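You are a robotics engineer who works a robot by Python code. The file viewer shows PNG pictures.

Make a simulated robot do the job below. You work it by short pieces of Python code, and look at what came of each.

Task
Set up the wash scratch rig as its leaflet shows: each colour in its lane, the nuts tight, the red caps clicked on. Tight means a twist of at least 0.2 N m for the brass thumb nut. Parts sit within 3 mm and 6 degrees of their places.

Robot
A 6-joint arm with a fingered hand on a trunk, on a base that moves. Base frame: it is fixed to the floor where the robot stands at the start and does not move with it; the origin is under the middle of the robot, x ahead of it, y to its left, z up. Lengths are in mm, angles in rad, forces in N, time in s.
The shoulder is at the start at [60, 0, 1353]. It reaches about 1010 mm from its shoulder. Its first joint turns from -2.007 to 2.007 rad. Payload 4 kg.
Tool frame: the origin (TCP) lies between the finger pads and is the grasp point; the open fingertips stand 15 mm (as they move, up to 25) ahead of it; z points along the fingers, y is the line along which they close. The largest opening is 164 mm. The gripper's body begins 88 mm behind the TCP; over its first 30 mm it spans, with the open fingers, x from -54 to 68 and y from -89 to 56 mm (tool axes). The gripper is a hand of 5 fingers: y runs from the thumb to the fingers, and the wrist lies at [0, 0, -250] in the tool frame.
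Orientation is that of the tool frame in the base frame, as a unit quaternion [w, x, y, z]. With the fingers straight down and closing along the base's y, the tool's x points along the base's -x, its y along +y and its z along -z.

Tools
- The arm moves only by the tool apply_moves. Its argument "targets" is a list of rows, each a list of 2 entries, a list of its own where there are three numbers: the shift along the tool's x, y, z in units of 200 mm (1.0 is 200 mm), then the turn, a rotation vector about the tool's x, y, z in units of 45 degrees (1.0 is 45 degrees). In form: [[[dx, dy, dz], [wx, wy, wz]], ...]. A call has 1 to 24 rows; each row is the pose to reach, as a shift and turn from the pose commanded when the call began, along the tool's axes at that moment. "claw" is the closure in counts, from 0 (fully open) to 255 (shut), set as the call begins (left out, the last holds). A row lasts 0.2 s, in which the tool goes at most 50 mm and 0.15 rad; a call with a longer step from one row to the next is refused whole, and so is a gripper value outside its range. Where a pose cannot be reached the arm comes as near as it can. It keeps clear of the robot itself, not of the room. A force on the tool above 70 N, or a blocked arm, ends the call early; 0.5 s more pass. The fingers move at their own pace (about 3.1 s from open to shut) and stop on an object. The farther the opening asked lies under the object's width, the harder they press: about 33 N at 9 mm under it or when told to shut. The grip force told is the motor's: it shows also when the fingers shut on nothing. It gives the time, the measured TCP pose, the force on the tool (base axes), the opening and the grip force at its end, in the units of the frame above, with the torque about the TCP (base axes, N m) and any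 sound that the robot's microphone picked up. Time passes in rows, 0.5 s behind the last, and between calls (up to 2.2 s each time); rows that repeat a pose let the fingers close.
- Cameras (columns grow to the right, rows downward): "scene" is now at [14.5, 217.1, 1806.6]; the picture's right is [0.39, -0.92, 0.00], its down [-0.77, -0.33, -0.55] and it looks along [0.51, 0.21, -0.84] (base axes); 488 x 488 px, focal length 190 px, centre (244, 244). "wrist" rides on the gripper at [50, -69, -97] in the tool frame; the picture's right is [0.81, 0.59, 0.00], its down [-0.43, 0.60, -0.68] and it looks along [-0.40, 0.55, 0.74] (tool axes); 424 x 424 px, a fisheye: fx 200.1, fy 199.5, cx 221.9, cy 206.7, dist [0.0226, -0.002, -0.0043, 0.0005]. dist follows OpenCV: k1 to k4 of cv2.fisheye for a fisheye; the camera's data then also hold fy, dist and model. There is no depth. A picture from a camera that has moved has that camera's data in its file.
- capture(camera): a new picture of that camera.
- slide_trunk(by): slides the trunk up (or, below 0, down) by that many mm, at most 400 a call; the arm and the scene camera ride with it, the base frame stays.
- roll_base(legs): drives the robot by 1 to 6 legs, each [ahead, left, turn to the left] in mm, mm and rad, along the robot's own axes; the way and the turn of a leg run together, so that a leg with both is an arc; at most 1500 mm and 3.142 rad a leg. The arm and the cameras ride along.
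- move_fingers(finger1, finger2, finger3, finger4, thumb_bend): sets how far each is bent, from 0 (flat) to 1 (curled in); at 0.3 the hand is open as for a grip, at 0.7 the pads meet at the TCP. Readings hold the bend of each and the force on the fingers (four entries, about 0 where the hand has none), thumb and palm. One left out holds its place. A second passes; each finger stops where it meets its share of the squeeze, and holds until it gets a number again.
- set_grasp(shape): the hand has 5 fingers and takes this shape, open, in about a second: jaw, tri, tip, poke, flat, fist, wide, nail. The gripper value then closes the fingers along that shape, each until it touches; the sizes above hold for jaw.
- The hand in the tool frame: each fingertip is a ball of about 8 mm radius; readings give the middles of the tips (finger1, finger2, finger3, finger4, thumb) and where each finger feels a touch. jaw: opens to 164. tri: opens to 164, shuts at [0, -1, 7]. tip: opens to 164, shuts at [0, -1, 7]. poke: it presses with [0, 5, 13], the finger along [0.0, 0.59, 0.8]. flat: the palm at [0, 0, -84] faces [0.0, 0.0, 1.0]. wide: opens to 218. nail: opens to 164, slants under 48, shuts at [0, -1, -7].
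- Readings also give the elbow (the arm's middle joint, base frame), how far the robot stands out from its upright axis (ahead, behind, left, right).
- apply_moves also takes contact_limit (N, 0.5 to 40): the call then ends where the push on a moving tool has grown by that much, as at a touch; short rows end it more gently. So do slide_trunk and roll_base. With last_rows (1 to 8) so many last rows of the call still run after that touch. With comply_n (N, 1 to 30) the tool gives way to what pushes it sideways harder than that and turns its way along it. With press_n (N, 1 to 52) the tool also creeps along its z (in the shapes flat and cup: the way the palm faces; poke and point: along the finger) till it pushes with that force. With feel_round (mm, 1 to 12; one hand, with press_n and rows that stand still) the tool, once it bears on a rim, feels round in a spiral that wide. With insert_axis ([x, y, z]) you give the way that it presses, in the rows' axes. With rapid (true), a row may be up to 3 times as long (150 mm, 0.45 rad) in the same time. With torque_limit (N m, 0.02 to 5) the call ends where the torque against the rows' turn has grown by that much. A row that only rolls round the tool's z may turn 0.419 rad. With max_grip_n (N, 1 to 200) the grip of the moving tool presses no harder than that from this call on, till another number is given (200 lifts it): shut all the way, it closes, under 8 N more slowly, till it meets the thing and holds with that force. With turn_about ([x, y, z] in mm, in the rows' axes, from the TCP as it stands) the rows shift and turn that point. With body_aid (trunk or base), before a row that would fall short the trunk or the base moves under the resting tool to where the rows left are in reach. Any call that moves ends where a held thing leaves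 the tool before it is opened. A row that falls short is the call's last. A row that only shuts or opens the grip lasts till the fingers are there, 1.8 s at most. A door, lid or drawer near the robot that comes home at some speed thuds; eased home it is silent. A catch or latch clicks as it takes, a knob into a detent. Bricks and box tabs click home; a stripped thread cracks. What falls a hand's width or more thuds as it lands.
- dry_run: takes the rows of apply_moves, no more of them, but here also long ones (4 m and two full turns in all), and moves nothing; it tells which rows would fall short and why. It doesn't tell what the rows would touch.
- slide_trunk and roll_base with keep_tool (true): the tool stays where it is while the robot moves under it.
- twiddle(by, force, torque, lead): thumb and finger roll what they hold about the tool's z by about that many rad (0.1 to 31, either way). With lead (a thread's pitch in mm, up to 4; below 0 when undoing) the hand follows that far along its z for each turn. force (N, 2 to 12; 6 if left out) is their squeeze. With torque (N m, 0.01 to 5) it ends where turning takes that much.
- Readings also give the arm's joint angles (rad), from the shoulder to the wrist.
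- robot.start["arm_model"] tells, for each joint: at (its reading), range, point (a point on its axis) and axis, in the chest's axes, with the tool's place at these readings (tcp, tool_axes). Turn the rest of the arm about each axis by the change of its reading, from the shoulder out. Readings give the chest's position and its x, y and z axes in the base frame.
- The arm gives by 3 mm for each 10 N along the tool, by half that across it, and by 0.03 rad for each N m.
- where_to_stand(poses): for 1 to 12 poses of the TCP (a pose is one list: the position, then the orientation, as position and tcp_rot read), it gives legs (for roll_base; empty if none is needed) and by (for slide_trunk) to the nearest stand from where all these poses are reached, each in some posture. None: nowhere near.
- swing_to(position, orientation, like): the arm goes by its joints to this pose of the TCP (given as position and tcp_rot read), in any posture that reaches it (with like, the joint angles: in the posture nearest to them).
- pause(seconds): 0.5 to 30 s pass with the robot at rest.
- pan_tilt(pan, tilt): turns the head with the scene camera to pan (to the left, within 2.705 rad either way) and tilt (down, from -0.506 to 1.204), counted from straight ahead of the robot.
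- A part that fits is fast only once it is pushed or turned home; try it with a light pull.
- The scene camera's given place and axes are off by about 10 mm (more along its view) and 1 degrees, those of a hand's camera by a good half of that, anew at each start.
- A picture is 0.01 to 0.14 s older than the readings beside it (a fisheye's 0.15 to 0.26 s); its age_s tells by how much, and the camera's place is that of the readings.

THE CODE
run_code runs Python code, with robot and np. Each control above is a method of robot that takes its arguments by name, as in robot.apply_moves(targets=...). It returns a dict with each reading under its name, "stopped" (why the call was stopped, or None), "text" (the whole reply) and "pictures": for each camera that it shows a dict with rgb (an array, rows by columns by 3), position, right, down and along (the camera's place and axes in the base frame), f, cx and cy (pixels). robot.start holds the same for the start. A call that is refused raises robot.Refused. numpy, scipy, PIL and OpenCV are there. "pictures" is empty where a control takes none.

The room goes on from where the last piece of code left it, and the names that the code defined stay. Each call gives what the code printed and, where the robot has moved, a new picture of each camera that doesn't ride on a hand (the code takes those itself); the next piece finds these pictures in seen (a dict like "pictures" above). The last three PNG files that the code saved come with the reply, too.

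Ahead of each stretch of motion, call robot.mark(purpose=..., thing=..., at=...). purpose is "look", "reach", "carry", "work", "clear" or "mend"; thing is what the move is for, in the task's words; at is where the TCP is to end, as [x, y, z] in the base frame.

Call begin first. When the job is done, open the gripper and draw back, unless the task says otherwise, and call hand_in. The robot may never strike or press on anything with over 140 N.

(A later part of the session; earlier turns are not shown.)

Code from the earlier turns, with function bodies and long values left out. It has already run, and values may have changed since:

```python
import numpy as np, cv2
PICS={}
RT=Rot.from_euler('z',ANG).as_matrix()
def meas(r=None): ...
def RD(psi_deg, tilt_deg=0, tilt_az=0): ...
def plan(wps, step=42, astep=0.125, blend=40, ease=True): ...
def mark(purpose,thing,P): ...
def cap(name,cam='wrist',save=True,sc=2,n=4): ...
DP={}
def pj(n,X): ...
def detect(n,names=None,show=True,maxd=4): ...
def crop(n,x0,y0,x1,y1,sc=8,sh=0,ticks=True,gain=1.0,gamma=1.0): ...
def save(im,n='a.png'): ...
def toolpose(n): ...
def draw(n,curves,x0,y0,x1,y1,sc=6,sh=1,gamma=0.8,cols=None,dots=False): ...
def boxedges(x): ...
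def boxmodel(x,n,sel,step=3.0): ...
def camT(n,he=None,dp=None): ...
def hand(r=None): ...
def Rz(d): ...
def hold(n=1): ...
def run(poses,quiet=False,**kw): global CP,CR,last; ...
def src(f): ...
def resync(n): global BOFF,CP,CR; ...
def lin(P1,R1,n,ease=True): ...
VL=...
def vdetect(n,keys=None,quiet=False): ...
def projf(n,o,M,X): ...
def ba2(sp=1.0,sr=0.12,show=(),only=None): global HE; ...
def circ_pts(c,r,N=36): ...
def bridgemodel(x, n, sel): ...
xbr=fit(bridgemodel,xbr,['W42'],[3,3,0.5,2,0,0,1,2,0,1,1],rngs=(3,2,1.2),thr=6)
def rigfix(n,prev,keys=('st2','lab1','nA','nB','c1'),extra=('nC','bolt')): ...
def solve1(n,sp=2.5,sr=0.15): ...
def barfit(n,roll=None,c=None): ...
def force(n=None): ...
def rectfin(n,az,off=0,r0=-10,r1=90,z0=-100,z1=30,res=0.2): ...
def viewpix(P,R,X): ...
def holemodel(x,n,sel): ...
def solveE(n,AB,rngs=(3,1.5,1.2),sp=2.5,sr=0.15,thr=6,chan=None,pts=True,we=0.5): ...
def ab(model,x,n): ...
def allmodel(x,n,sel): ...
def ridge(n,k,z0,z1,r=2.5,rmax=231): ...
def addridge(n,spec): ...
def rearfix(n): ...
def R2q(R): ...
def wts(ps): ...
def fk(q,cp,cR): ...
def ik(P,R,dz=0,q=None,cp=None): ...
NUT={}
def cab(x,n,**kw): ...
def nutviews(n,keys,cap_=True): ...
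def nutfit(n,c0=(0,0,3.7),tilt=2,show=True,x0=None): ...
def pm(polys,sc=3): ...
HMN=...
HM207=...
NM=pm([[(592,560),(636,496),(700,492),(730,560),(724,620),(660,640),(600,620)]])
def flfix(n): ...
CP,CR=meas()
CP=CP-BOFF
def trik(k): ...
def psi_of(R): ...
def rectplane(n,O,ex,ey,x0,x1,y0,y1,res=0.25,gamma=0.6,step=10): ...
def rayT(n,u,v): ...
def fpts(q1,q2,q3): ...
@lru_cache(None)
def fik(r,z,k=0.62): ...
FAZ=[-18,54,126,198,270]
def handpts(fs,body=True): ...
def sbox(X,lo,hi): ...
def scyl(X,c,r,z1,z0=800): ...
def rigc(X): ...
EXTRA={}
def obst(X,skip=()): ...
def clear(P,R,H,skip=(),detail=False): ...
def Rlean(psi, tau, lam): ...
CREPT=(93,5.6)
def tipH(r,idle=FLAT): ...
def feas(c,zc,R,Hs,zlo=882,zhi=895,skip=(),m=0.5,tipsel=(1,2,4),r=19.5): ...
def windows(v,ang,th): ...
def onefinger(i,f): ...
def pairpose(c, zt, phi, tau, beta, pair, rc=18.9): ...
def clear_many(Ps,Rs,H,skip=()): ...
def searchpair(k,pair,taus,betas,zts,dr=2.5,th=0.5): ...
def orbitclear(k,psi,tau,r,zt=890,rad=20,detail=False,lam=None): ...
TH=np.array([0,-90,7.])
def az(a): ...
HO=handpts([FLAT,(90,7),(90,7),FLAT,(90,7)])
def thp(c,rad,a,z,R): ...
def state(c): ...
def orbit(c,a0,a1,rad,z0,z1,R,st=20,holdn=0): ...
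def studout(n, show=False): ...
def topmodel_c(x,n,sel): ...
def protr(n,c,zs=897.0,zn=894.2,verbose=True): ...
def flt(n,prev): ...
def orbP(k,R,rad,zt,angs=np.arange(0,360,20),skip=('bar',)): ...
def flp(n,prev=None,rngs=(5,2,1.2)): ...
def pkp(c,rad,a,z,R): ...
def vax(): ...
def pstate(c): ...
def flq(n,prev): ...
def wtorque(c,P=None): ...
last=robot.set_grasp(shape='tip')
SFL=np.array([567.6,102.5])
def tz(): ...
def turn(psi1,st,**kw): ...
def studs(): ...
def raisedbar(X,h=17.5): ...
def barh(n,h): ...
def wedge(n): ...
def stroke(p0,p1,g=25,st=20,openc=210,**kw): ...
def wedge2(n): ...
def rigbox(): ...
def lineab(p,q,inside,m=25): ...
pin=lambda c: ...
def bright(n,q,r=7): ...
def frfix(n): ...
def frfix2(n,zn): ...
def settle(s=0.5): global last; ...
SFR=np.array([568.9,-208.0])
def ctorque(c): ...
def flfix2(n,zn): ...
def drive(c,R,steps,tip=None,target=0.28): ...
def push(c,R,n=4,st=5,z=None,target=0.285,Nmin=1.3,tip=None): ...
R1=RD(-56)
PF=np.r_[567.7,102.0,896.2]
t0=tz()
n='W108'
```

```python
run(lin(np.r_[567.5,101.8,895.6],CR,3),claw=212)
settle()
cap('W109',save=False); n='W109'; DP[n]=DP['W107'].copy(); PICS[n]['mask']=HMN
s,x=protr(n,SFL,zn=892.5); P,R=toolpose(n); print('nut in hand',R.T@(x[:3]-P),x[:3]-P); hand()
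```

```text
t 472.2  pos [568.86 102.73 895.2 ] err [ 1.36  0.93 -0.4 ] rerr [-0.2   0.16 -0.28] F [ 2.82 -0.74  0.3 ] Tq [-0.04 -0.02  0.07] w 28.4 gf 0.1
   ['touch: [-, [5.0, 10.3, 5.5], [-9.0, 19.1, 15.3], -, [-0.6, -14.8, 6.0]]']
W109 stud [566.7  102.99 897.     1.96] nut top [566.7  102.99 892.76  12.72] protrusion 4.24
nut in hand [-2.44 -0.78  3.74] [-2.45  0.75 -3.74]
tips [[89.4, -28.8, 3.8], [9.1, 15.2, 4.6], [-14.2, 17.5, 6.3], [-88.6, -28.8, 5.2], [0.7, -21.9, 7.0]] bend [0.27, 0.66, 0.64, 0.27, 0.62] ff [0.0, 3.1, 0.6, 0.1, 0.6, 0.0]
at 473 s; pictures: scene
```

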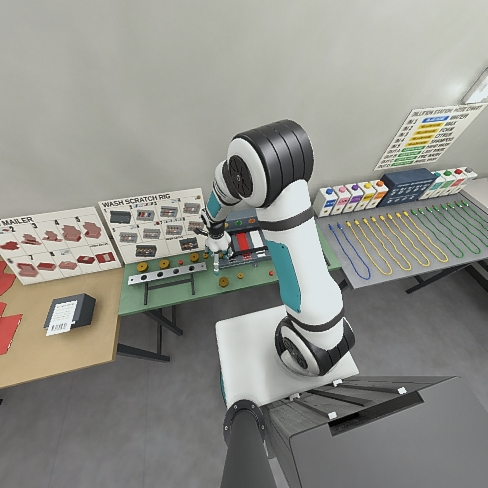

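```python
P=CP+[-2.4,0.3,0.3]
run(lin(P,CR,2),claw=205); hand()
run(hold(2),claw=255,max_grip_n=32); t0=tz(); hand()
r=turn(-135,3.5,torque_limit=0.24); print('psi',psi_of(CR),psi_of(meas()[1]),'tz',t0,tz(),last.get('sound')); hand()
```

```text
t 473.6  pos [569.41 102.28 895.6 ] err [ 4.31  0.18 -0.3 ] rerr [-0.2   0.16 -0.28] F [ 2.6  -1.89 -0.1 ] Tq [ 0.02 -0.02  0.02] w 31.4 gf 0.0
   ['touch: [-, [5.6, 10.9, 5.8], [-9.9, 20.4, 15.4], -, -]']
tips [[89.4, -28.8, 3.8], [10.6, 16.3, 5.0], [-14.9, 18.9, 6.3], [-88.6, -28.8, 5.2], [-0.3, -22.8, 6.2]] bend [0.27, 0.66, 0.63, 0.27, 0.62] ff [0.1, 3.3, 0.5, 0.1, 0.0, 0.0]
t 474.7  pos [567.01 102.54 896.2 ] err [1.91 0.44 0.3 ] rerr [ 0.05  0.22 -0.28] F [-2.2   0.61  0.  ] Tq [ 0.02 -0.04  0.05] w 24.3 gf 25.5
   ['mean force: [0.62, -0.3, 1.17]', 'touch: [-, [7.7, 11.7, 5.3], [-6.5, 10.8, 6.0], -, [0.8, -13.4, 6.5]]']
tips [[110.7, -35.5, -9.2], [11.5, 16.0, 4.7], [-10.2, 15.9, 6.0], [-111.3, -36.1, -9.3], [0.2, -17.9, 5.6]] bend [0.0, 0.65, 0.65, 0.0, 0.64] ff [0.1, 11.8, 11.0, 0.1, 19.0, 0.0]
t 479.8 STOP pos [566.09 101.58 896.6 ] err [ 0.59  0.03 -0.16] rerr [0. 0. 0.] F [2.73 1.87 0.3 ] Tq [ 0.01 -0.02  0.25] w 25.0 gf 31.9
   ['touch: [-, [6.2, 11.8, 4.7], [-8.9, 9.8, 5.1], -, [0.0, -12.7, 4.8]]', 'stopped in row 13: the torque grew by the amount asked; the commanded pose is now the measured one']
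psi -129.25712709846292 -129.25712709846292 tz 0.05 0.25 None
tips [[88.5, -28.4, 4.7], [9.0, 14.9, 4.7], [-11.0, 14.5, 4.9], [-100.2, -32.4, 0.2], [0.0, -18.8, 5.5]] bend [0.27, 0.66, 0.66, 0.17, 0.64] ff [0.0, 15.8, 19.5, 0.1, 32.8, 0.0]
at 480 s; pictures: scene
```

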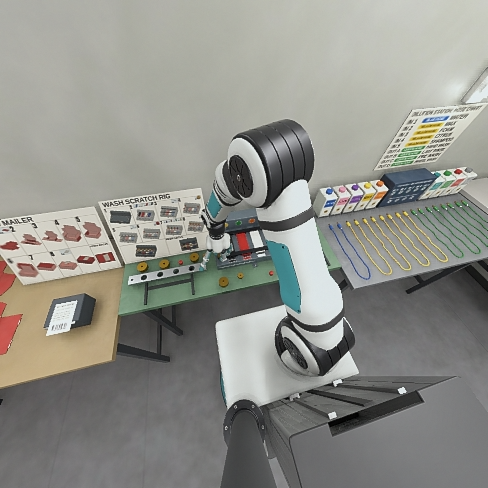

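```python
for i in range(2):
    settle(0.5); print(last['time'],tz(),RT.T@np.array(last['ft_force']),meas()[0],last['touch'],last['finger forces'])
cap('W110',save=False); n='W110'; DP[n]=DP['W107'].copy(); PICS[n]['mask']=HMN
s,x=protr(n,SFL,zn=892.5)
for k in ['W86','W87','W107']:
    m=PICS[k].get('mask'); protr(k,SFL,zn=892.5)
save(np.hstack([crop(k,190,160,250,220,sc=9,gamma=0.8) for k in ['W87','W110']]),'a.png')
save(np.hstack([crop(k,190,150,250,210,sc=9,gamma=0.8) for k in ['W86','W107']]),'b.png')
```

```text
480.3 0.26 [ 2.78 -0.02  0.3 ] [566.09 101.58 896.5 ] [None, [6.8, 11.5, 5.0], [-9.6, 10.7, 4.6], None, [0.4, -13.0, 4.5]] [0.0, 16.2, 19.3, 0.1, 32.7, 0.1]
480.8 0.26 [ 1.91  1.07 -0.4 ] [566.09 101.58 896.5 ] [None, [7.5, 10.9, 5.1], [-8.8, 9.9, 4.4], None, [0.1, -13.0, 4.9]] [0.0, 16.2, 19.3, 0.0, 32.6, 0.1]
W110 stud [565.69 101.99 897.     1.99] nut top [565.7  101.99 892.64  12.89] protrusion 4.36
W86 stud [567.17 102.57 897.     2.03] nut top [567.17 102.57 891.9   12.66] protrusion 5.10
W87 stud [567.9  102.71 897.     1.97] nut top [567.9  102.71 892.    12.64] protrusion 5.00
W107 stud [567.72 101.86 897.     1.88] nut top [567.72 101.86 892.85  12.82] protrusion 4.15
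at 481 s; pictures: scene, a.png, b.png
```

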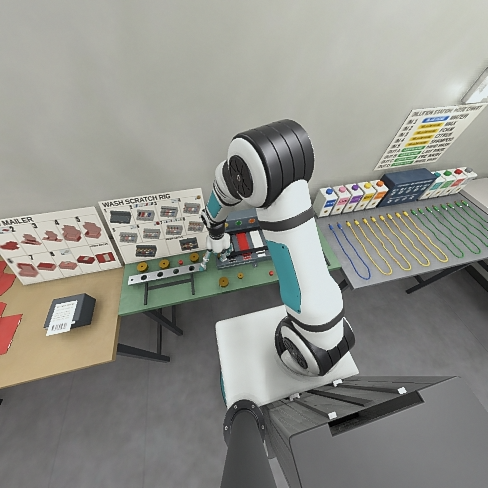

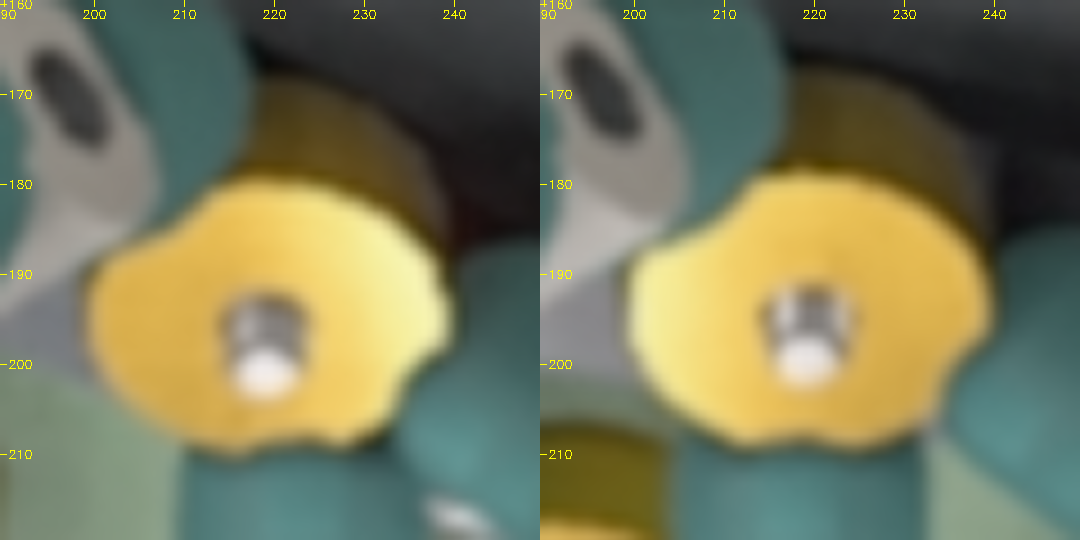

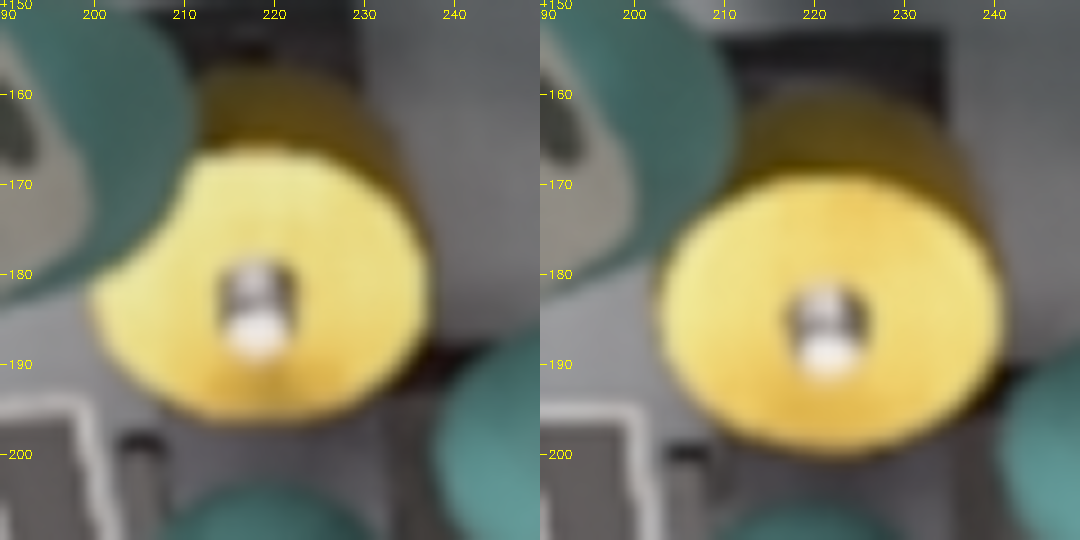

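```python
print([l for l in last['text'].split('\n') if 'allow' in l])
r=turn(-143,3.5,torque_limit=0.12); print('psi',psi_of(CR),psi_of(meas()[1]),'tz',tz(),last.get('sound')); hand()
```

```text
[]
t 481.9  pos [565.95 101.54 896.5 ] err [ 0.45 -0.01 -0.26] rerr [-0.2   0.03  0.45] F [1.31 2.6  0.  ] Tq [ 0.04 -0.03  0.34] w 25.0 gf 31.8
   ['touch: [-, [7.2, 10.7, 5.1], [-9.0, 9.0, 4.7], -, [-0.4, -13.6, 4.5]]']
psi -142.99999999999997 -142.55362083645286 tz 0.34 None
tips [[88.5, -28.4, 4.7], [10.3, 14.5, 5.2], [-11.0, 14.5, 4.9], [-100.2, -32.4, 0.2], [0.0, -18.8, 5.5]] bend [0.27, 0.66, 0.66, 0.17, 0.64] ff [0.0, 16.2, 19.1, 0.0, 34.1, 0.0]
at 482 s; pictures: scene
```

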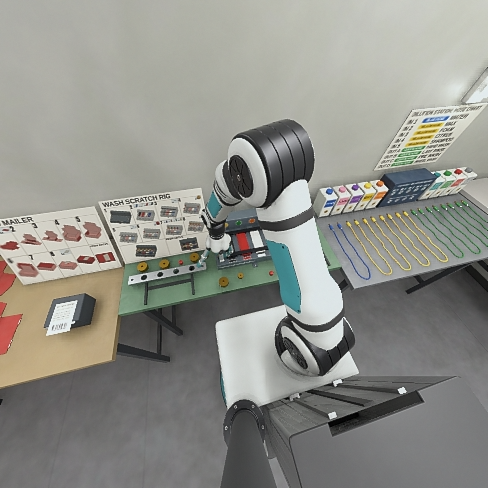

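```python
EXTRA.pop('studFR',None)
EXTRA['nutFR']=lambda X: np.minimum(scyl(X,SFR,12.7,893),scyl(X,SFR,2.5,897))
PLG={'O':(773,-281),'Y':(773,-329),'P':(772,-376),'G':(773,-424)}
EXTRA['plg']=lambda X: np.min([np.minimum(scyl(X,c,11,880),scyl(X,c,3,902)) for c in PLG.values()],0)
Hs=[tipH(20.5),tipH(18.5,(105,-3)),tipH(18.5,CREPT)]
Hall=(np.vstack([h[0] for h in Hs]),np.concatenate([h[1] for h in Hs]),np.concatenate([h[2] for h in Hs]))
import time
res={}
for k in ['RR','RL']:
    t0=time.time(); out=[]
    for psi in range(-180,180,6):
        for tau,lams in [(0,[0]),(5,range(0,360,45)),(9,range(90,300,30)),(13,range(90,300,30))]:
            for lam in lams:
                R=Rlean(psi,tau,lam); P=np.r_[VL[k],902.5]-R@np.array([0,0,6.2])
                out.append((round(float(clear(P,R,Hall,skip=('stud'+k,'bridge','c1','nC','w4','w1','rack','tab','nD','table'))),1),psi,tau,lam))
    res[k]=out; print(k,time.time()-t0)
    for tau in (0,5,9,13): print(tau,sorted([o for o in out if o[2]==tau],reverse=True)[:8])
```

```text
RR 5.350111246109009
0 [(-3.8, 78, 0, 0), (-3.8, -138, 0, 0), (-5.5, 84, 0, 0), (-5.5, -132, 0, 0), (-6.3, 72, 0, 0), (-6.3, 0, 0, 0), (-6.3, -144, 0, 0), (-7.5, 6, 0, 0)]
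5 [(-0.3, 78, 5, 180), (-0.3, -138, 5, 180), (-0.8, 78, 5, 225), (-0.8, -138, 5, 225), (-2.1, 78, 5, 135), (-2.1, -138, 5, 135), (-2.6, 78, 5, 270), (-2.6, -138, 5, 270)]
9 [(1.1, 78, 9, 210), (0.6, 78, 9, 240), (0.6, 78, 9, 150), (0.6, -138, 9, 240), (-0.5, 78, 9, 180), (-1.3, -138, 9, 210), (-1.5, 84, 9, 180), (-1.5, -132, 9, 180)]
13 [(2.0, 78, 13, 240), (1.2, -138, 13, 240), (1.1, 84, 13, 180), (0.4, 84, 13, 150), (-0.6, 72, 13, 240), (-0.7, 84, 13, 210), (-0.7, -132, 13, 210), (-1.3, 0, 13, 240)]
RL 3.6651511192321777
0 [(-7.9, -6, 0, 0), (-9.9, -12, 0, 0), (-10.6, 0, 0, 0), (-10.8, -18, 0, 0), (-10.8, -24, 0, 0), (-11.2, 30, 0, 0), (-11.4, 36, 0, 0), (-12.3, 24, 0, 0)]
5 [(-5.7, -6, 5, 225), (-6.0, -6, 5, 180), (-6.7, 0, 5, 270), (-6.9, -12, 5, 180), (-7.2, -12, 5, 225), (-7.5, -18, 5, 180), (-7.8, 0, 5, 225), (-7.9, -6, 5, 270)]
9 [(-2.8, -6, 9, 210), (-4.2, -6, 9, 240), (-4.3, -12, 9, 180), (-4.4, 0, 9, 240), (-4.7, -12, 9, 210), (-5.7, -12, 9, 150), (-5.7, -18, 9, 180), (-6.0, -6, 9, 180)]
13 [(-1.9, -12, 13, 180), (-2.9, -6, 13, 240), (-2.9, -12, 13, 210), (-3.1, -18, 13, 180), (-3.5, 0, 13, 240), (-3.6, -18, 13, 210), (-4.5, 36, 13, 180), (-4.7, -24, 13, 210)]
at 482 s; pictures: none, as the robot has not moved
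```

```python
SK=('bridge','c1','nC','w4','w1','rack','tab','nD','table')
Hg=tipH(18.7,CREPT); Hr=tipH(20.5,CREPT)
for zc in (902.5,904):
  out=[]
  for psi in list(range(-30,48,2)):
    for tau in (8,11,14):
        for lam in range(120,270,15):
            R=Rlean(psi,tau,lam); P=np.r_[VL['RL'],zc]-R@np.array([0,0,6.2])
            out.append((round(float(clear(P,R,Hg,skip=SK+('studRL',))),1),psi,tau,lam))
  for tau in (8,11,14):
    for o in sorted([o for o in out if o[2]==tau],reverse=True)[:3]:
        R=Rlean(*o[1:]); P=np.r_[VL['RL'],zc]-R@np.array([0,0,6.2])
        print(zc,o,clear(P,R,Hg,skip=SK+('studRL',),detail=4),clear(P,R,Hr,skip=SK+('studRL',),detail=4))
print(fik(18.7,6.2),fik(30,6.2),fik(93,5.6))
```

```text
902.5 (-2.1, -6, 8, 210) {'house': (-2.1, 'f2M'), 'post': (-0.3, 'thM'), 'leaf': (-2.1, 'f2P')} {'house': (-3.2, 'f2M'), 'post': (-1.6, 'thM'), 'leaf': (-2.7, 'f2P')}
902.5 (-2.2, -4, 8, 225) {'house': (-2.1, 'f2M'), 'post': (0.2, 'thM'), 'leaf': (-2.2, 'f2P')} {'house': (-3.0, 'f2M'), 'post': (-1.1, 'thM'), 'leaf': (-3.0, 'f2P')}
902.5 (-2.5, -8, 8, 195) {'house': (-2.5, 'f2M'), 'post': (-0.1, 'thM'), 'leaf': (-2.1, 'f2P')} {'house': (-3.6, 'f2M'), 'post': (-1.2, 'thM'), 'leaf': (-2.7, 'f2P')}
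902.5 (-1.2, -6, 11, 225) {'house': (-1.2, 'f2M'), 'post': (-1.2, 'thM'), 'leaf': (1.2, 'f2P')} {'house': (-2.5, 'f2M'), 'post': (-2.6, 'thM'), 'leaf': (0.5, 'f2P')}
902.5 (-1.5, -4, 11, 225) {'house': (-0.5, 'f2M'), 'post': (-1.5, 'thM'), 'leaf': (-0.4, 'f2P')} {'house': (-1.8, 'f2M'), 'post': (-2.9, 'thM'), 'leaf': (-1.1, 'f2P')}
902.5 (-1.6, -4, 11, 240) {'house': (-1.6, 'f2M'), 'post': (0.3, 'thM'), 'leaf': (1.0, 'f2P')} {'house': (-2.9, 'f2M'), 'post': (-1.0, 'thM'), 'leaf': (0.3, 'f2P')}
902.5 (-0.5, -14, 14, 180) {'house': (-0.5, 'f2M'), 'post': (-0.4, 'thM'), 'leaf': (1.1, 'f2P')} {'house': (-1.7, 'f2M'), 'post': (-0.7, 'thM'), 'leaf': (0.6, 'f2P')}
902.5 (-0.8, -16, 14, 195) {'house': (-0.8, 'f2M'), 'post': (0.1, 'thM')} {'house': (-2.0, 'f2M'), 'post': (-0.4, 'thM')}
902.5 (-0.9, -4, 14, 240) {'house': (-0.9, 'f3M'), 'post': (-0.8, 'thM'), 'leaf': (3.4, 'f2P')} {'house': (-1.9, 'f3M'), 'post': (-2.2, 'thM'), 'leaf': (2.7, 'f2P')}
904 (-2.1, -6, 8, 210) {'house': (-1.7, 'f2M'), 'post': (0.4, 'thM'), 'leaf': (-2.1, 'f2P')} {'house': (-3.0, 'f2M'), 'post': (-0.8, 'thM'), 'leaf': (-2.7, 'f2P')}
904 (-2.1, -8, 8, 195) {'house': (-2.1, 'f2M'), 'post': (0.6, 'thM'), 'leaf': (-2.1, 'f2P')} {'house': (-3.4, 'f2M'), 'post': (-0.5, 'thM'), 'leaf': (-2.7, 'f2P')}
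904 (-2.2, -4, 8, 225) {'house': (-1.6, 'f2M'), 'post': (1.0, 'thM'), 'leaf': (-2.2, 'f2P')} {'house': (-2.9, 'f2M'), 'post': (-0.2, 'thM'), 'leaf': (-3.0, 'f2P')}
904 (-0.8, -6, 11, 225) {'house': (-0.8, 'f2M'), 'post': (-0.6, 'thM'), 'leaf': (1.2, 'f2P')} {'house': (-2.0, 'f2M'), 'post': (-1.8, 'thM'), 'leaf': (0.5, 'f2P')}
904 (-0.9, -4, 11, 225) {'house': (-0.2, 'f2M'), 'post': (-0.9, 'thM'), 'leaf': (-0.4, 'f2P')} {'house': (-1.3, 'f2M'), 'post': (-2.1, 'thM'), 'leaf': (-1.1, 'f2P')}
904 (-1.0, -10, 11, 195) {'house': (-0.9, 'f2M'), 'post': (-1.0, 'thM'), 'leaf': (0.2, 'f2P')} {'house': (-2.0, 'f2M'), 'post': (-1.7, 'thM'), 'leaf': (-0.4, 'f2P')}
904 (0.1, -14, 14, 180) {'house': (0.1, 'f2M'), 'post': (0.1, 'thM'), 'leaf': (1.1, 'f2P')} {'house': (-1.4, 'f2M'), 'post': (-0.4, 'thM'), 'leaf': (0.6, 'f2P')}
904 (-0.3, -4, 14, 240) {'house': (-0.3, 'f3M'), 'post': (-0.1, 'thM'), 'leaf': (3.4, 'f2P')} {'house': (-1.4, 'f3M'), 'post': (-1.4, 'thM'), 'leaf': (2.7, 'f2P')}
904 (-0.3, -16, 14, 180) {'house': (-0.3, 'f2M'), 'post': (1.7, 'thM'), 'leaf': (1.6, 'f1D')} {'house': (-1.9, 'f2M'), 'post': (1.2, 'thM'), 'leaf': (1.6, 'f1D')}
[[ 42.   -95.  ]
 [ 51.29 -37.04]
 [ 35.37  -7.22]
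 [ 18.7    6.2 ]] [[ 42.   -95.  ]
 [ 59.48 -38.96]
 [ 46.06  -7.94]
 [ 30.     6.2 ]] [[ 42.   -95.  ]
 [ 75.02 -46.47]
 [ 87.68 -15.13]
 [ 93.     5.6 ]]
at 482 s; pictures: none, as the robot has not moved
```

```python
for k in ['bridge','w1','w4','tab','c1']: src(EXTRA[k])
cD=np.array([616.9,174.1])
def jawH(r): return handpts([(r,6.2)]*5)
def pickpose(c,R,r=21,sel=(1,2,4),zt=820.0):
    hs=[(R@np.array([r*np.cos(np.radians(FAZ[i])),r*np.sin(np.radians(FAZ[i])),0]))[2] for i in sel]
    zc=zt+9.0-min(hs); return np.r_[c,zc]-R@np.array([0,0,6.2]),max(hs)-min(hs)
for nm,H,sel in [('tip',tipH(21),(1,2,4)),('jaw',jawH(21),range(5))]:
    out=[]
    for psi in range(-180,180,4) if nm=='tip' else range(-36,36,3):
        for tau,lams in [(0,[0]),(4,range(0,360,30)),(8,range(0,360,30)),(12,range(0,360,30))]:
            for lam in lams:
                R=Rlean(psi,tau,lam); P,dh=pickpose(cD,R,sel=sel)
                out.append((round(float(clear(P,R,H,skip=('nD','table'))),1),psi,tau,lam))
    for tau in (0,4,8,12):
        for o in sorted([o for o in out if o[2]==tau],reverse=True)[:2]:
            R=Rlean(*o[1:]); P,dh=pickpose(cD,R,sel=sel); print(nm,o,round(dh,1),clear(P,R,H,skip=('nD','table'),detail=3))
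```

```text
7: sbox X (531, 177, 800) (573, 519, 845.6) () 

6: scyl X XYZ 'w1' [] None 2 22.5 839 () 

6: scyl X XYZ 'w4' [] None 2 22.5 839 () 

9: sbox X (503, -69, 800) (535, -38, 828) () 

5: scyl X CAPX None 2 9.3 832.5 () 
tip (-9.3, -40, 0, 0) 0.0 {'deck': (-9.3, 'f3M'), 'post': (1.8, 'f3P'), 'leaf': (-0.4, 'f1D')}
tip (-9.3, -44, 0, 0) 0.0 {'deck': (-9.3, 'f3M'), 'post': (1.2, 'f3P'), 'leaf': (-7.2, 'f1D')}
tip (-5.4, -40, 4, 90) 2.4 {'deck': (-5.4, 'f4M'), 'leaf': (-3.5, 'f1D')}
tip (-5.6, -40, 4, 60) 1.7 {'deck': (-5.6, 'f3M'), 'leaf': (-4.2, 'f1D')}
tip (-3.5, -36, 8, 60) 3.4 {'deck': (-3.5, 'f4D'), 'leaf': (-1.3, 'f2P')}
tip (-4.4, -36, 8, 30) 3.7 {'deck': (-4.4, 'f3M'), 'leaf': (-3.7, 'f2P')}
tip (-3.0, -28, 12, 60) 5.1 {'deck': (-1.2, 'f4D'), 'bar': (1.5, 'f4M'), 'leaf': (-3.0, 'f2P'), 'nutFL': (-1.6, 'f4M'), 'bridge': (2.4, 'thM')}
tip (-3.0, -36, 12, 90) 6.7 {'deck': (-1.9, 'f4D'), 'leaf': (-3.0, 'f1D'), 'bridge': (1.0, 'thM')}
jaw (-7.5, -3, 0, 0) 0.0 {'deck': (-7.5, 'f4M'), 'w1': (-7.5, 'f1D'), 'bridge': (-4.3, 'thM')}
jaw (-7.6, -6, 0, 0) 0.0 {'deck': (-6.5, 'f4M'), 'w1': (-7.6, 'f1D'), 'bridge': (-4.3, 'thM')}
jaw (-5.6, 6, 4, 60) 2.8 {'deck': (-5.6, 'f4M'), 'w1': (-5.4, 'f1D'), 'bridge': (-0.2, 'thM')}
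jaw (-5.7, 6, 4, 120) 2.7 {'deck': (-5.7, 'f4M'), 'w1': (-5.7, 'f1M'), 'bridge': (-1.6, 'thM')}
jaw (-2.3, 21, 8, 90) 5.4 {'deck': (-2.3, 'f4M'), 'w1': (-2.0, 'f2M')}
jaw (-2.3, 15, 8, 90) 5.4 {'deck': (-2.3, 'f4M'), 'w1': (-1.9, 'f1M')}
jaw (-0.2, 18, 12, 120) 8.1 {'deck': (0.2, 'f4M'), 'w1': (-0.2, 'f2M')}
jaw (-0.2, 18, 12, 60) 8.1 {'deck': (0.1, 'f4M'), 'leaf': (1.4, 'f3P'), 'w1': (-0.2, 'f1M')}
at 482 s; pictures: none, as the robot has not moved
```

```python
H21=tipH(21.5); Hc=tipH(18.7,(105,-4)); Hp=(np.vstack([H21[0],Hc[0]]),np.r_[H21[1],Hc[1]],np.r_[H21[2],Hc[2]])
for c in [(510,160),(500,160),(495,150),(490,160),(490,175),(480,165),(480,180),(470,175)]:
    out=[]
    for psi in range(-180,180,6):
        R=RD(psi); P,dh=pickpose(np.array(c,float),R); out.append((round(float(clear(P,R,Hp,skip=('nD','table','nC'))),1),psi))
    print(c,sorted(out,reverse=True)[:5])
path=np.array([[616.9,174.1],[598,157],[570,153],[540,153],[515,156],[485,168]])
out=[]
for psi in range(-150,195,10):
    for tau in (15,22,30):
        R=Rlean(psi,tau,psi+180)
        cl=min(clear(np.r_[c,832+8.5]-R@TH,R,HO,skip=('nD','table')) for c in path)
        out.append((round(float(cl),1),psi,tau))
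print(sorted(out,reverse=True)[:25])
```

```text
(510, 160) [(-1.8, 150), (-1.8, -66), (-2.3, 156), (-2.3, -60), (-3.1, 108)]
(500, 160) [(6.7, 108), (5.7, 102), (2.0, 24), (1.9, 114), (1.7, -114)]
(495, 150) [(11.7, 108), (6.7, 114), (3.0, -30), (2.9, 102), (2.1, 120)]
(490, 160) [(12.2, 108), (11.6, 114), (8.3, 102), (8.0, 18), (6.8, 120)]
(490, 175) [(14.6, 102), (14.6, -114), (11.6, 96), (11.6, -120), (11.5, 108)]
(480, 165) [(14.4, 18), (12.5, 24), (9.8, 12), (8.6, 30), (6.0, 6)]
(480, 180) [(8.9, 96), (8.9, -120), (6.6, 90), (6.6, 18), (6.6, -126)]
(470, 175) [(13.9, -6), (13.4, -12), (12.0, 24), (11.9, -18), (11.3, 30)]
[(15.0, 140, 15), (12.9, 140, 22), (6.3, 150, 22), (5.2, 150, 15), (1.8, 160, 22), (1.1, 140, 30), (0.4, 130, 22), (0.3, 130, 15), (0.1, 160, 30), (-0.2, 130, 30), (-0.4, 150, 30), (-1.8, 160, 15), (-4.7, 190, 30), (-5.2, 170, 15), (-6.7, 180, 30), (-6.7, 170, 30), (-6.7, -120, 30), (-6.7, -130, 30), (-6.7, -140, 30), (-6.9, 170, 22), (-7.1, -150, 30), (-7.5, -140, 22), (-9.8, -150, 15), (-10.0, -150, 22), (-10.5, 190, 22)]
at 482 s; pictures: none, as the robot has not moved
```

```python
p0=psi_of(meas()[1])
turn(psi_of(CR)+7,3.5); print(psi_of(meas()[1])-p0,tz()); hand()
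```

```text
t 482.5  pos [566.52 101.32 896.6 ] err [ 1.02 -0.23 -0.16] rerr [-0.18 -0.   -0.39] F [ 2.41  1.71 -0.9 ] Tq [0.01 0.02 0.12] w 24.9 gf 32.0
   ['touch: [-, [5.9, 10.7, 5.2], [-10.1, 9.4, 6.0], -, [-0.2, -13.0, 5.2]]']
6.158992645528656 0.12
tips [[88.5, -28.4, 4.7], [7.9, 15.6, 5.1], [-11.9, 14.9, 6.5], [-100.2, -32.4, 0.2], [-0.3, -16.8, 5.2]] bend [0.27, 0.66, 0.65, 0.17, 0.64] ff [0.0, 14.3, 18.3, 0.0, 31.8, 0.0]
at 482 s; pictures: scene
```

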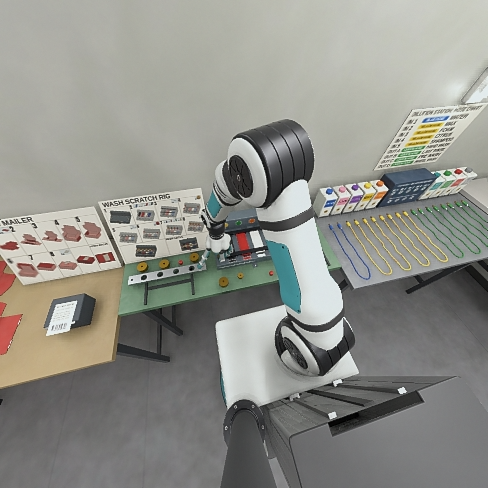

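```python
p0=psi_of(meas()[1])
turn(psi_of(CR)+3,3); print(psi_of(meas()[1])-p0,tz()); hand()
```

```text
t 483.0  pos [567.84 102.17 895.8 ] err [ 2.33  0.62 -0.96] rerr [ 0.22  0.13 -0.62] F [ 3.02 -0.4  -0.2 ] Tq [-0.04 -0.    0.06] w 24.8 gf 31.6
   ['touch: [-, [6.3, 10.7, 4.9], [-10.3, 9.5, 5.9], -, [0.4, -12.6, 5.2]]']
2.7698457566971513 0.06
tips [[88.5, -28.4, 4.7], [7.9, 15.6, 5.1], [-13.2, 12.6, 6.0], [-100.2, -32.4, 0.2], [-0.3, -16.8, 5.2]] bend [0.27, 0.66, 0.65, 0.17, 0.64] ff [0.0, 14.8, 17.7, 0.0, 31.8, 0.0]
at 483 s; pictures: scene
```

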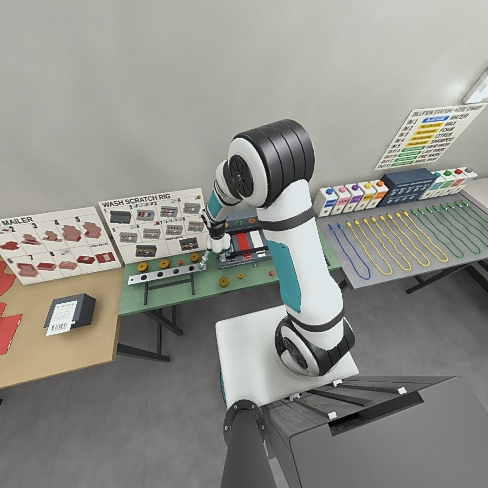

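```python
mark('clear','brass thumb nut',np.r_[SFL,945])
run(hold(2),claw=205,max_grip_n=10); hand()
R1=RD(-60)
wp=[(np.r_[CP[:2],948],None),(np.r_[SFR,948],R1),(np.r_[SFR,907],R1)]
ps=plan(wp,blend=25)
print(len(ps),[round(clear(P,R,tipH(23,CREPT),skip=('nutFL','nutFR'))) for P,R in ps])
n0=[i for i,(P,R) in enumerate(ps) if P[2]>935][0]+1
run(ps[:n0],quiet=True)
mark('work','brass thumb nut',np.r_[SFR,896])
run(ps[n0:]); settle(); hand()
cap('W111',sc=3); n='W111'; DP[n]=np.zeros(6); PICS[n]['mask']=HM207
print(detect(n,names=['lab3'],maxd=5))
solveE(n,[circ_pts(np.r_[631.7,-207.6,925.4],4.3,24),circ_pts(np.r_[SFR,892.8],12.7,48),circ_pts(np.r_[631.7,-207.6,898.5],8.8,24)],rngs=(4,2,1.2))
s,x=protr(n,SFR,zn=892.5); print(toolpose(n)[0]-PICS[n]['tcp'])
```

```text
t 484.4  pos [567.06 102.63 896.1 ] err [ 1.56  1.08 -0.66] rerr [ 0.12  0.19 -0.62] F [-0.16  0.33  0.1 ] Tq [ 0.01  0.01 -0.03] w 32.9 gf 0.1
   ['mean force: [1.42, 0.45, -0.66]']
tips [[88.5, -28.4, 4.7], [9.6, 19.0, 4.9], [-15.2, 15.7, 5.4], [-100.2, -32.4, 0.2], [0.0, -21.4, 4.9]] bend [0.27, 0.64, 0.64, 0.17, 0.62] ff [0.0, 0.0, 0.1, 0.0, 0.1, 0.0]
15 [17, 34, 36, 44, 52, 52, 52, 52, 53, 53, 39, 29, 24, 16, 12]
t 488.3  pos [ 566.33 -208.12  905.  ] err [-2.57 -0.12 -2.  ] rerr [ 0.23 -0.12 -0.55] F [-0.36  0.56  0.3 ] Tq [ 0.    0.   -0.03] w 33.2 gf 0.0
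tips [[113.6, -37.0, -11.2], [14.0, 19.8, 5.5], [-15.9, 19.1, 5.9], [-113.3, -36.7, -11.8], [-0.2, -23.1, 6.0]] bend [0.0, 0.62, 0.62, 0.0, 0.62] ff [0.0, 0.0, 0.0, 0.0, 0.1, 0.0]
['lab3']
W111 TCP [ 566.42 -208.52  905.44] rot [ 0.12 -0.18 -0.66] off [-2.48 -0.52 -1.56] sd [0.13 0.2  0.25] edges 53 0.34 {'lab3': 0.6}
W111 stud [ 569.31 -208.55  897.      1.84] nut top [ 569.31 -208.55  892.18   12.63] protrusion 4.82
[-0.09 -0.52  0.14]
at 489 s; pictures: scene, W111.png
```

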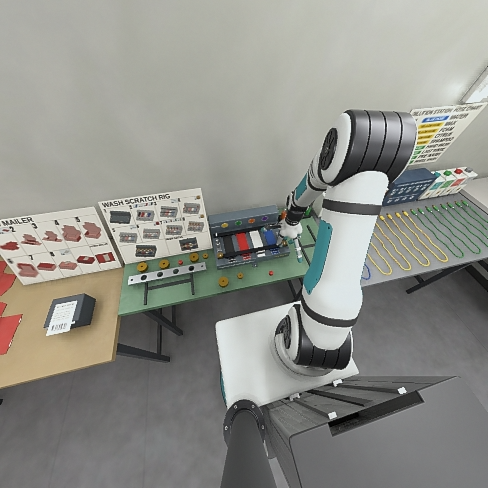

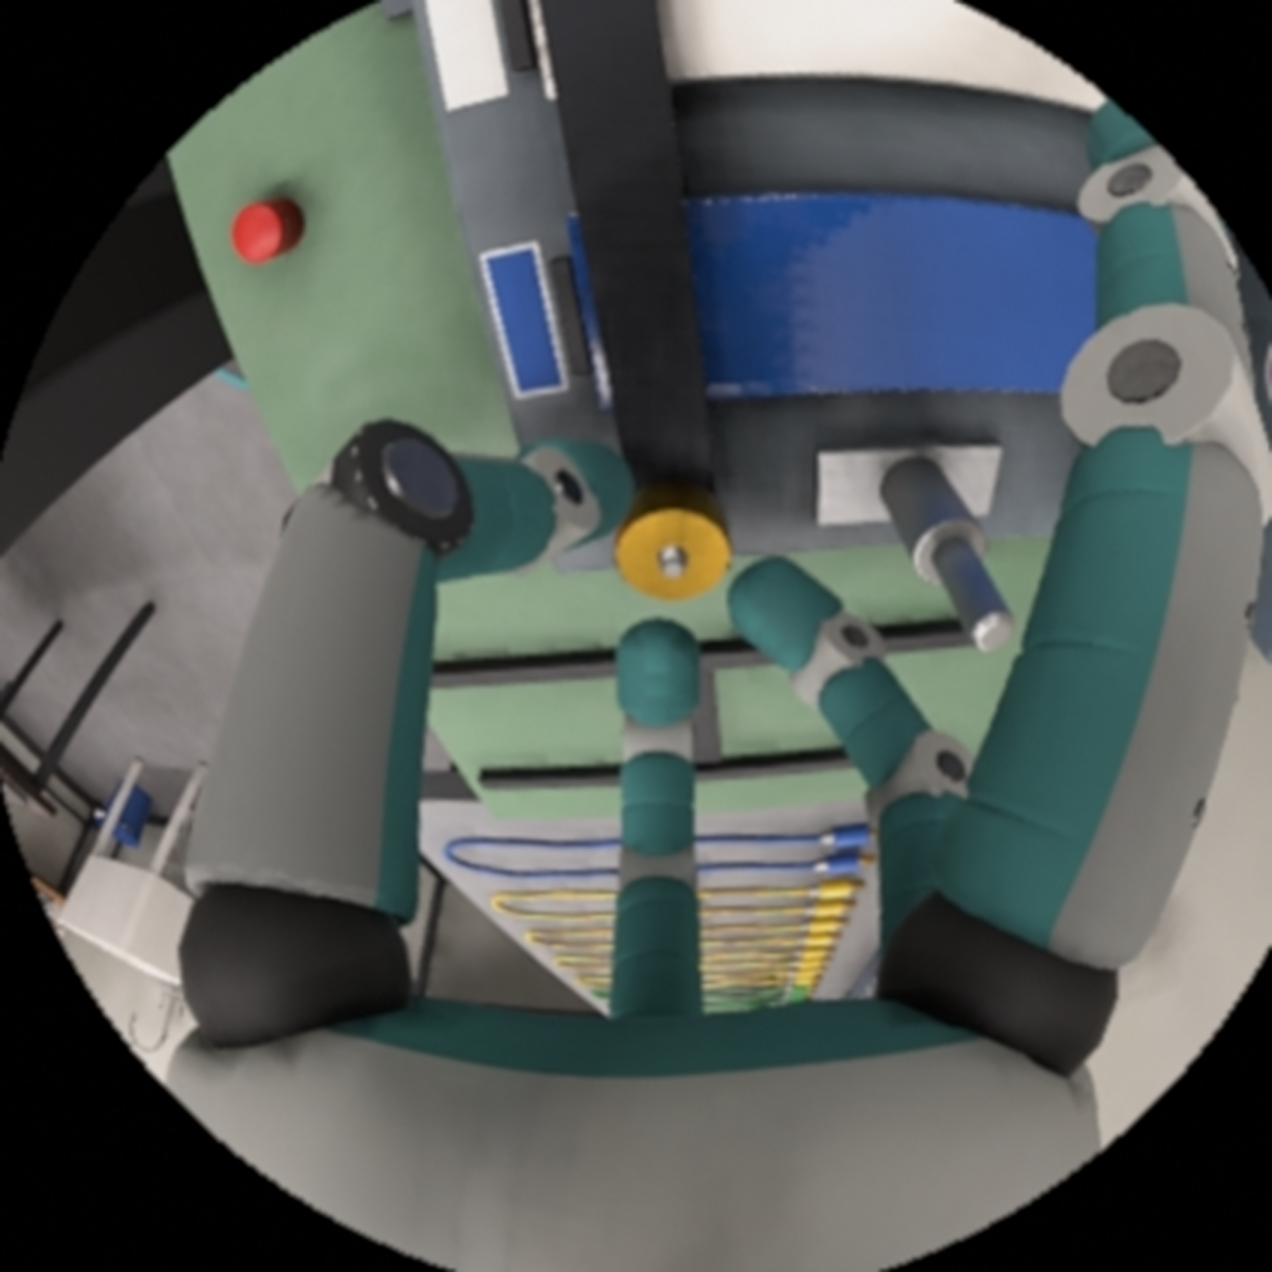

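```python
ims=[]
for k,c in [('W86',SFL),('W107',SFL),('W111',SFR)]:
    s,x=protr(k,c,zn=892.5,verbose=False)
    q=pj(k,x[None,:3])[0]; qs=pj(k,s[None,:3])[0]; print(k,q,qs,qs-q,s[2]-x[2])
    q=q.astype(int); ims.append(draw(k,[circ_pts(x[:3],2.9,16)[0],circ_pts(s[:3],s[3],12)[0]],q[0]-12,q[1]-10,q[0]+12,q[1]+14,sc=22,gamma=1,dots=True))
save(np.hstack(ims),'a.png')
```

```text
W86 [218.29 182.17] [218.16 186.68] [-0.13  4.51] 5.1014836193566
W107 [221.64 185.19] [221.57 188.94] [-0.07  3.75] 4.1462901689002365
W111 [223.86 185.26] [223.89 189.68] [0.03 4.43] 4.816505258989423
at 489 s; pictures: a.png
```

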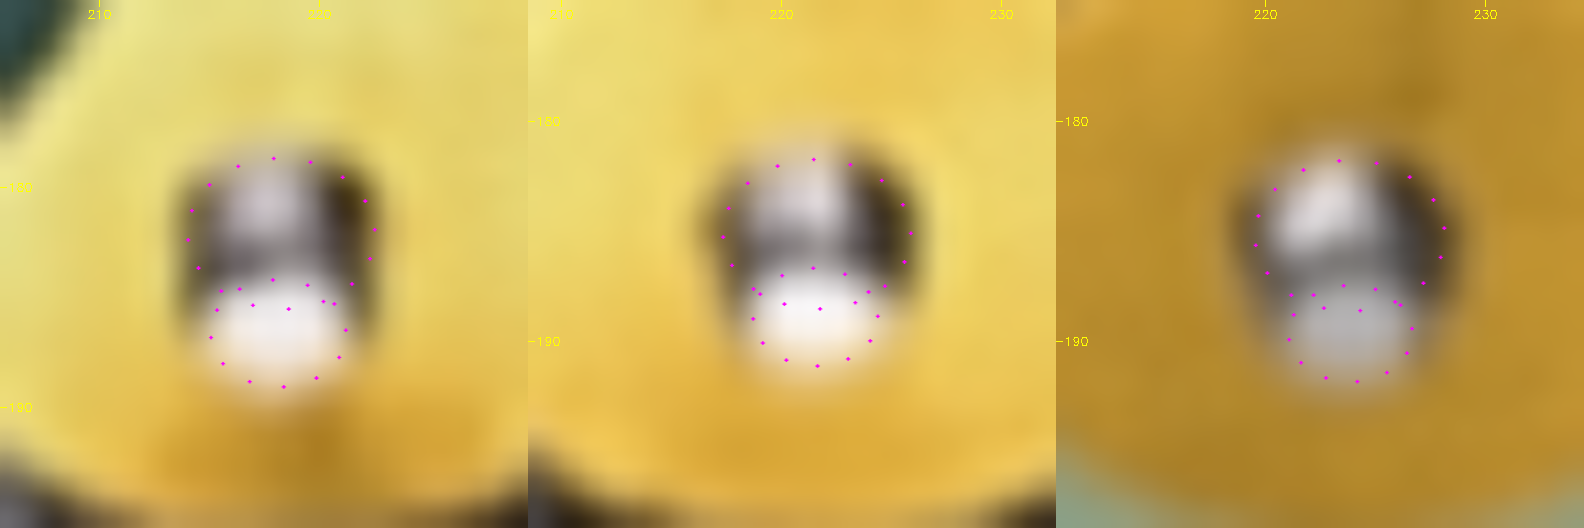

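```python
src(boxmodel); src(boxedges)
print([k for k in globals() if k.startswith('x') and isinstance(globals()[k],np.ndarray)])
for k in ['W72','W73','W74','W76','W79','W87','W89','W92','W93','W105','W106','W107','W111']:
    print(k,camT(k)[0].round(0))
save(crop('W92',60,0,300,165,sc=6,gamma=0.45),'a.png')
save(crop('W105',150,0,380,170,sc=6,gamma=0.45),'b.png')
save(crop('W89',40,80,220,160,sc=8,gamma=0.45),'c.png')
```

```text
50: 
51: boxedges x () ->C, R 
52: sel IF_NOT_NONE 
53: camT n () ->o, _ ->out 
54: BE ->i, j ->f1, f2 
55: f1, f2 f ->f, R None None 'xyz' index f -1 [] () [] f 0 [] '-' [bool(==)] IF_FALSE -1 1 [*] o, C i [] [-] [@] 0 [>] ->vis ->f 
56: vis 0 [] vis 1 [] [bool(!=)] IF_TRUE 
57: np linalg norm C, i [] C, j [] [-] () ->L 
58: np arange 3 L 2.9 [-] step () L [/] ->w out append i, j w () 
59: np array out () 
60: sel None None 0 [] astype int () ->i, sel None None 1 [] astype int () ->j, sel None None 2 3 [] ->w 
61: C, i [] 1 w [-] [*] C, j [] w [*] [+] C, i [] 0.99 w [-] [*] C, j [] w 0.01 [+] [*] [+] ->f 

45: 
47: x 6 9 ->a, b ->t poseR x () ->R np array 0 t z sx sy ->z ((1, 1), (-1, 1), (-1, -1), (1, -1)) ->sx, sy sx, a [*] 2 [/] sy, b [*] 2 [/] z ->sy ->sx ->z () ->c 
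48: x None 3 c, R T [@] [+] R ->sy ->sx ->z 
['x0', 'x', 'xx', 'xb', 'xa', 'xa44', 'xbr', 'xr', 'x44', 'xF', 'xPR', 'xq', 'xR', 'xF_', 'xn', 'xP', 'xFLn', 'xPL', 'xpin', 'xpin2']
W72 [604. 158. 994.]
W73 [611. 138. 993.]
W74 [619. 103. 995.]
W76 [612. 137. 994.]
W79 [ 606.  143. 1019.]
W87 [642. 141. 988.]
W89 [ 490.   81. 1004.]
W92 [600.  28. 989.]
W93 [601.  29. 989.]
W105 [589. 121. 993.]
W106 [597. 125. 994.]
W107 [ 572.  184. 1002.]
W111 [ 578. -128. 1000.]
at 489 s; pictures: a.png, b.png, c.png
```

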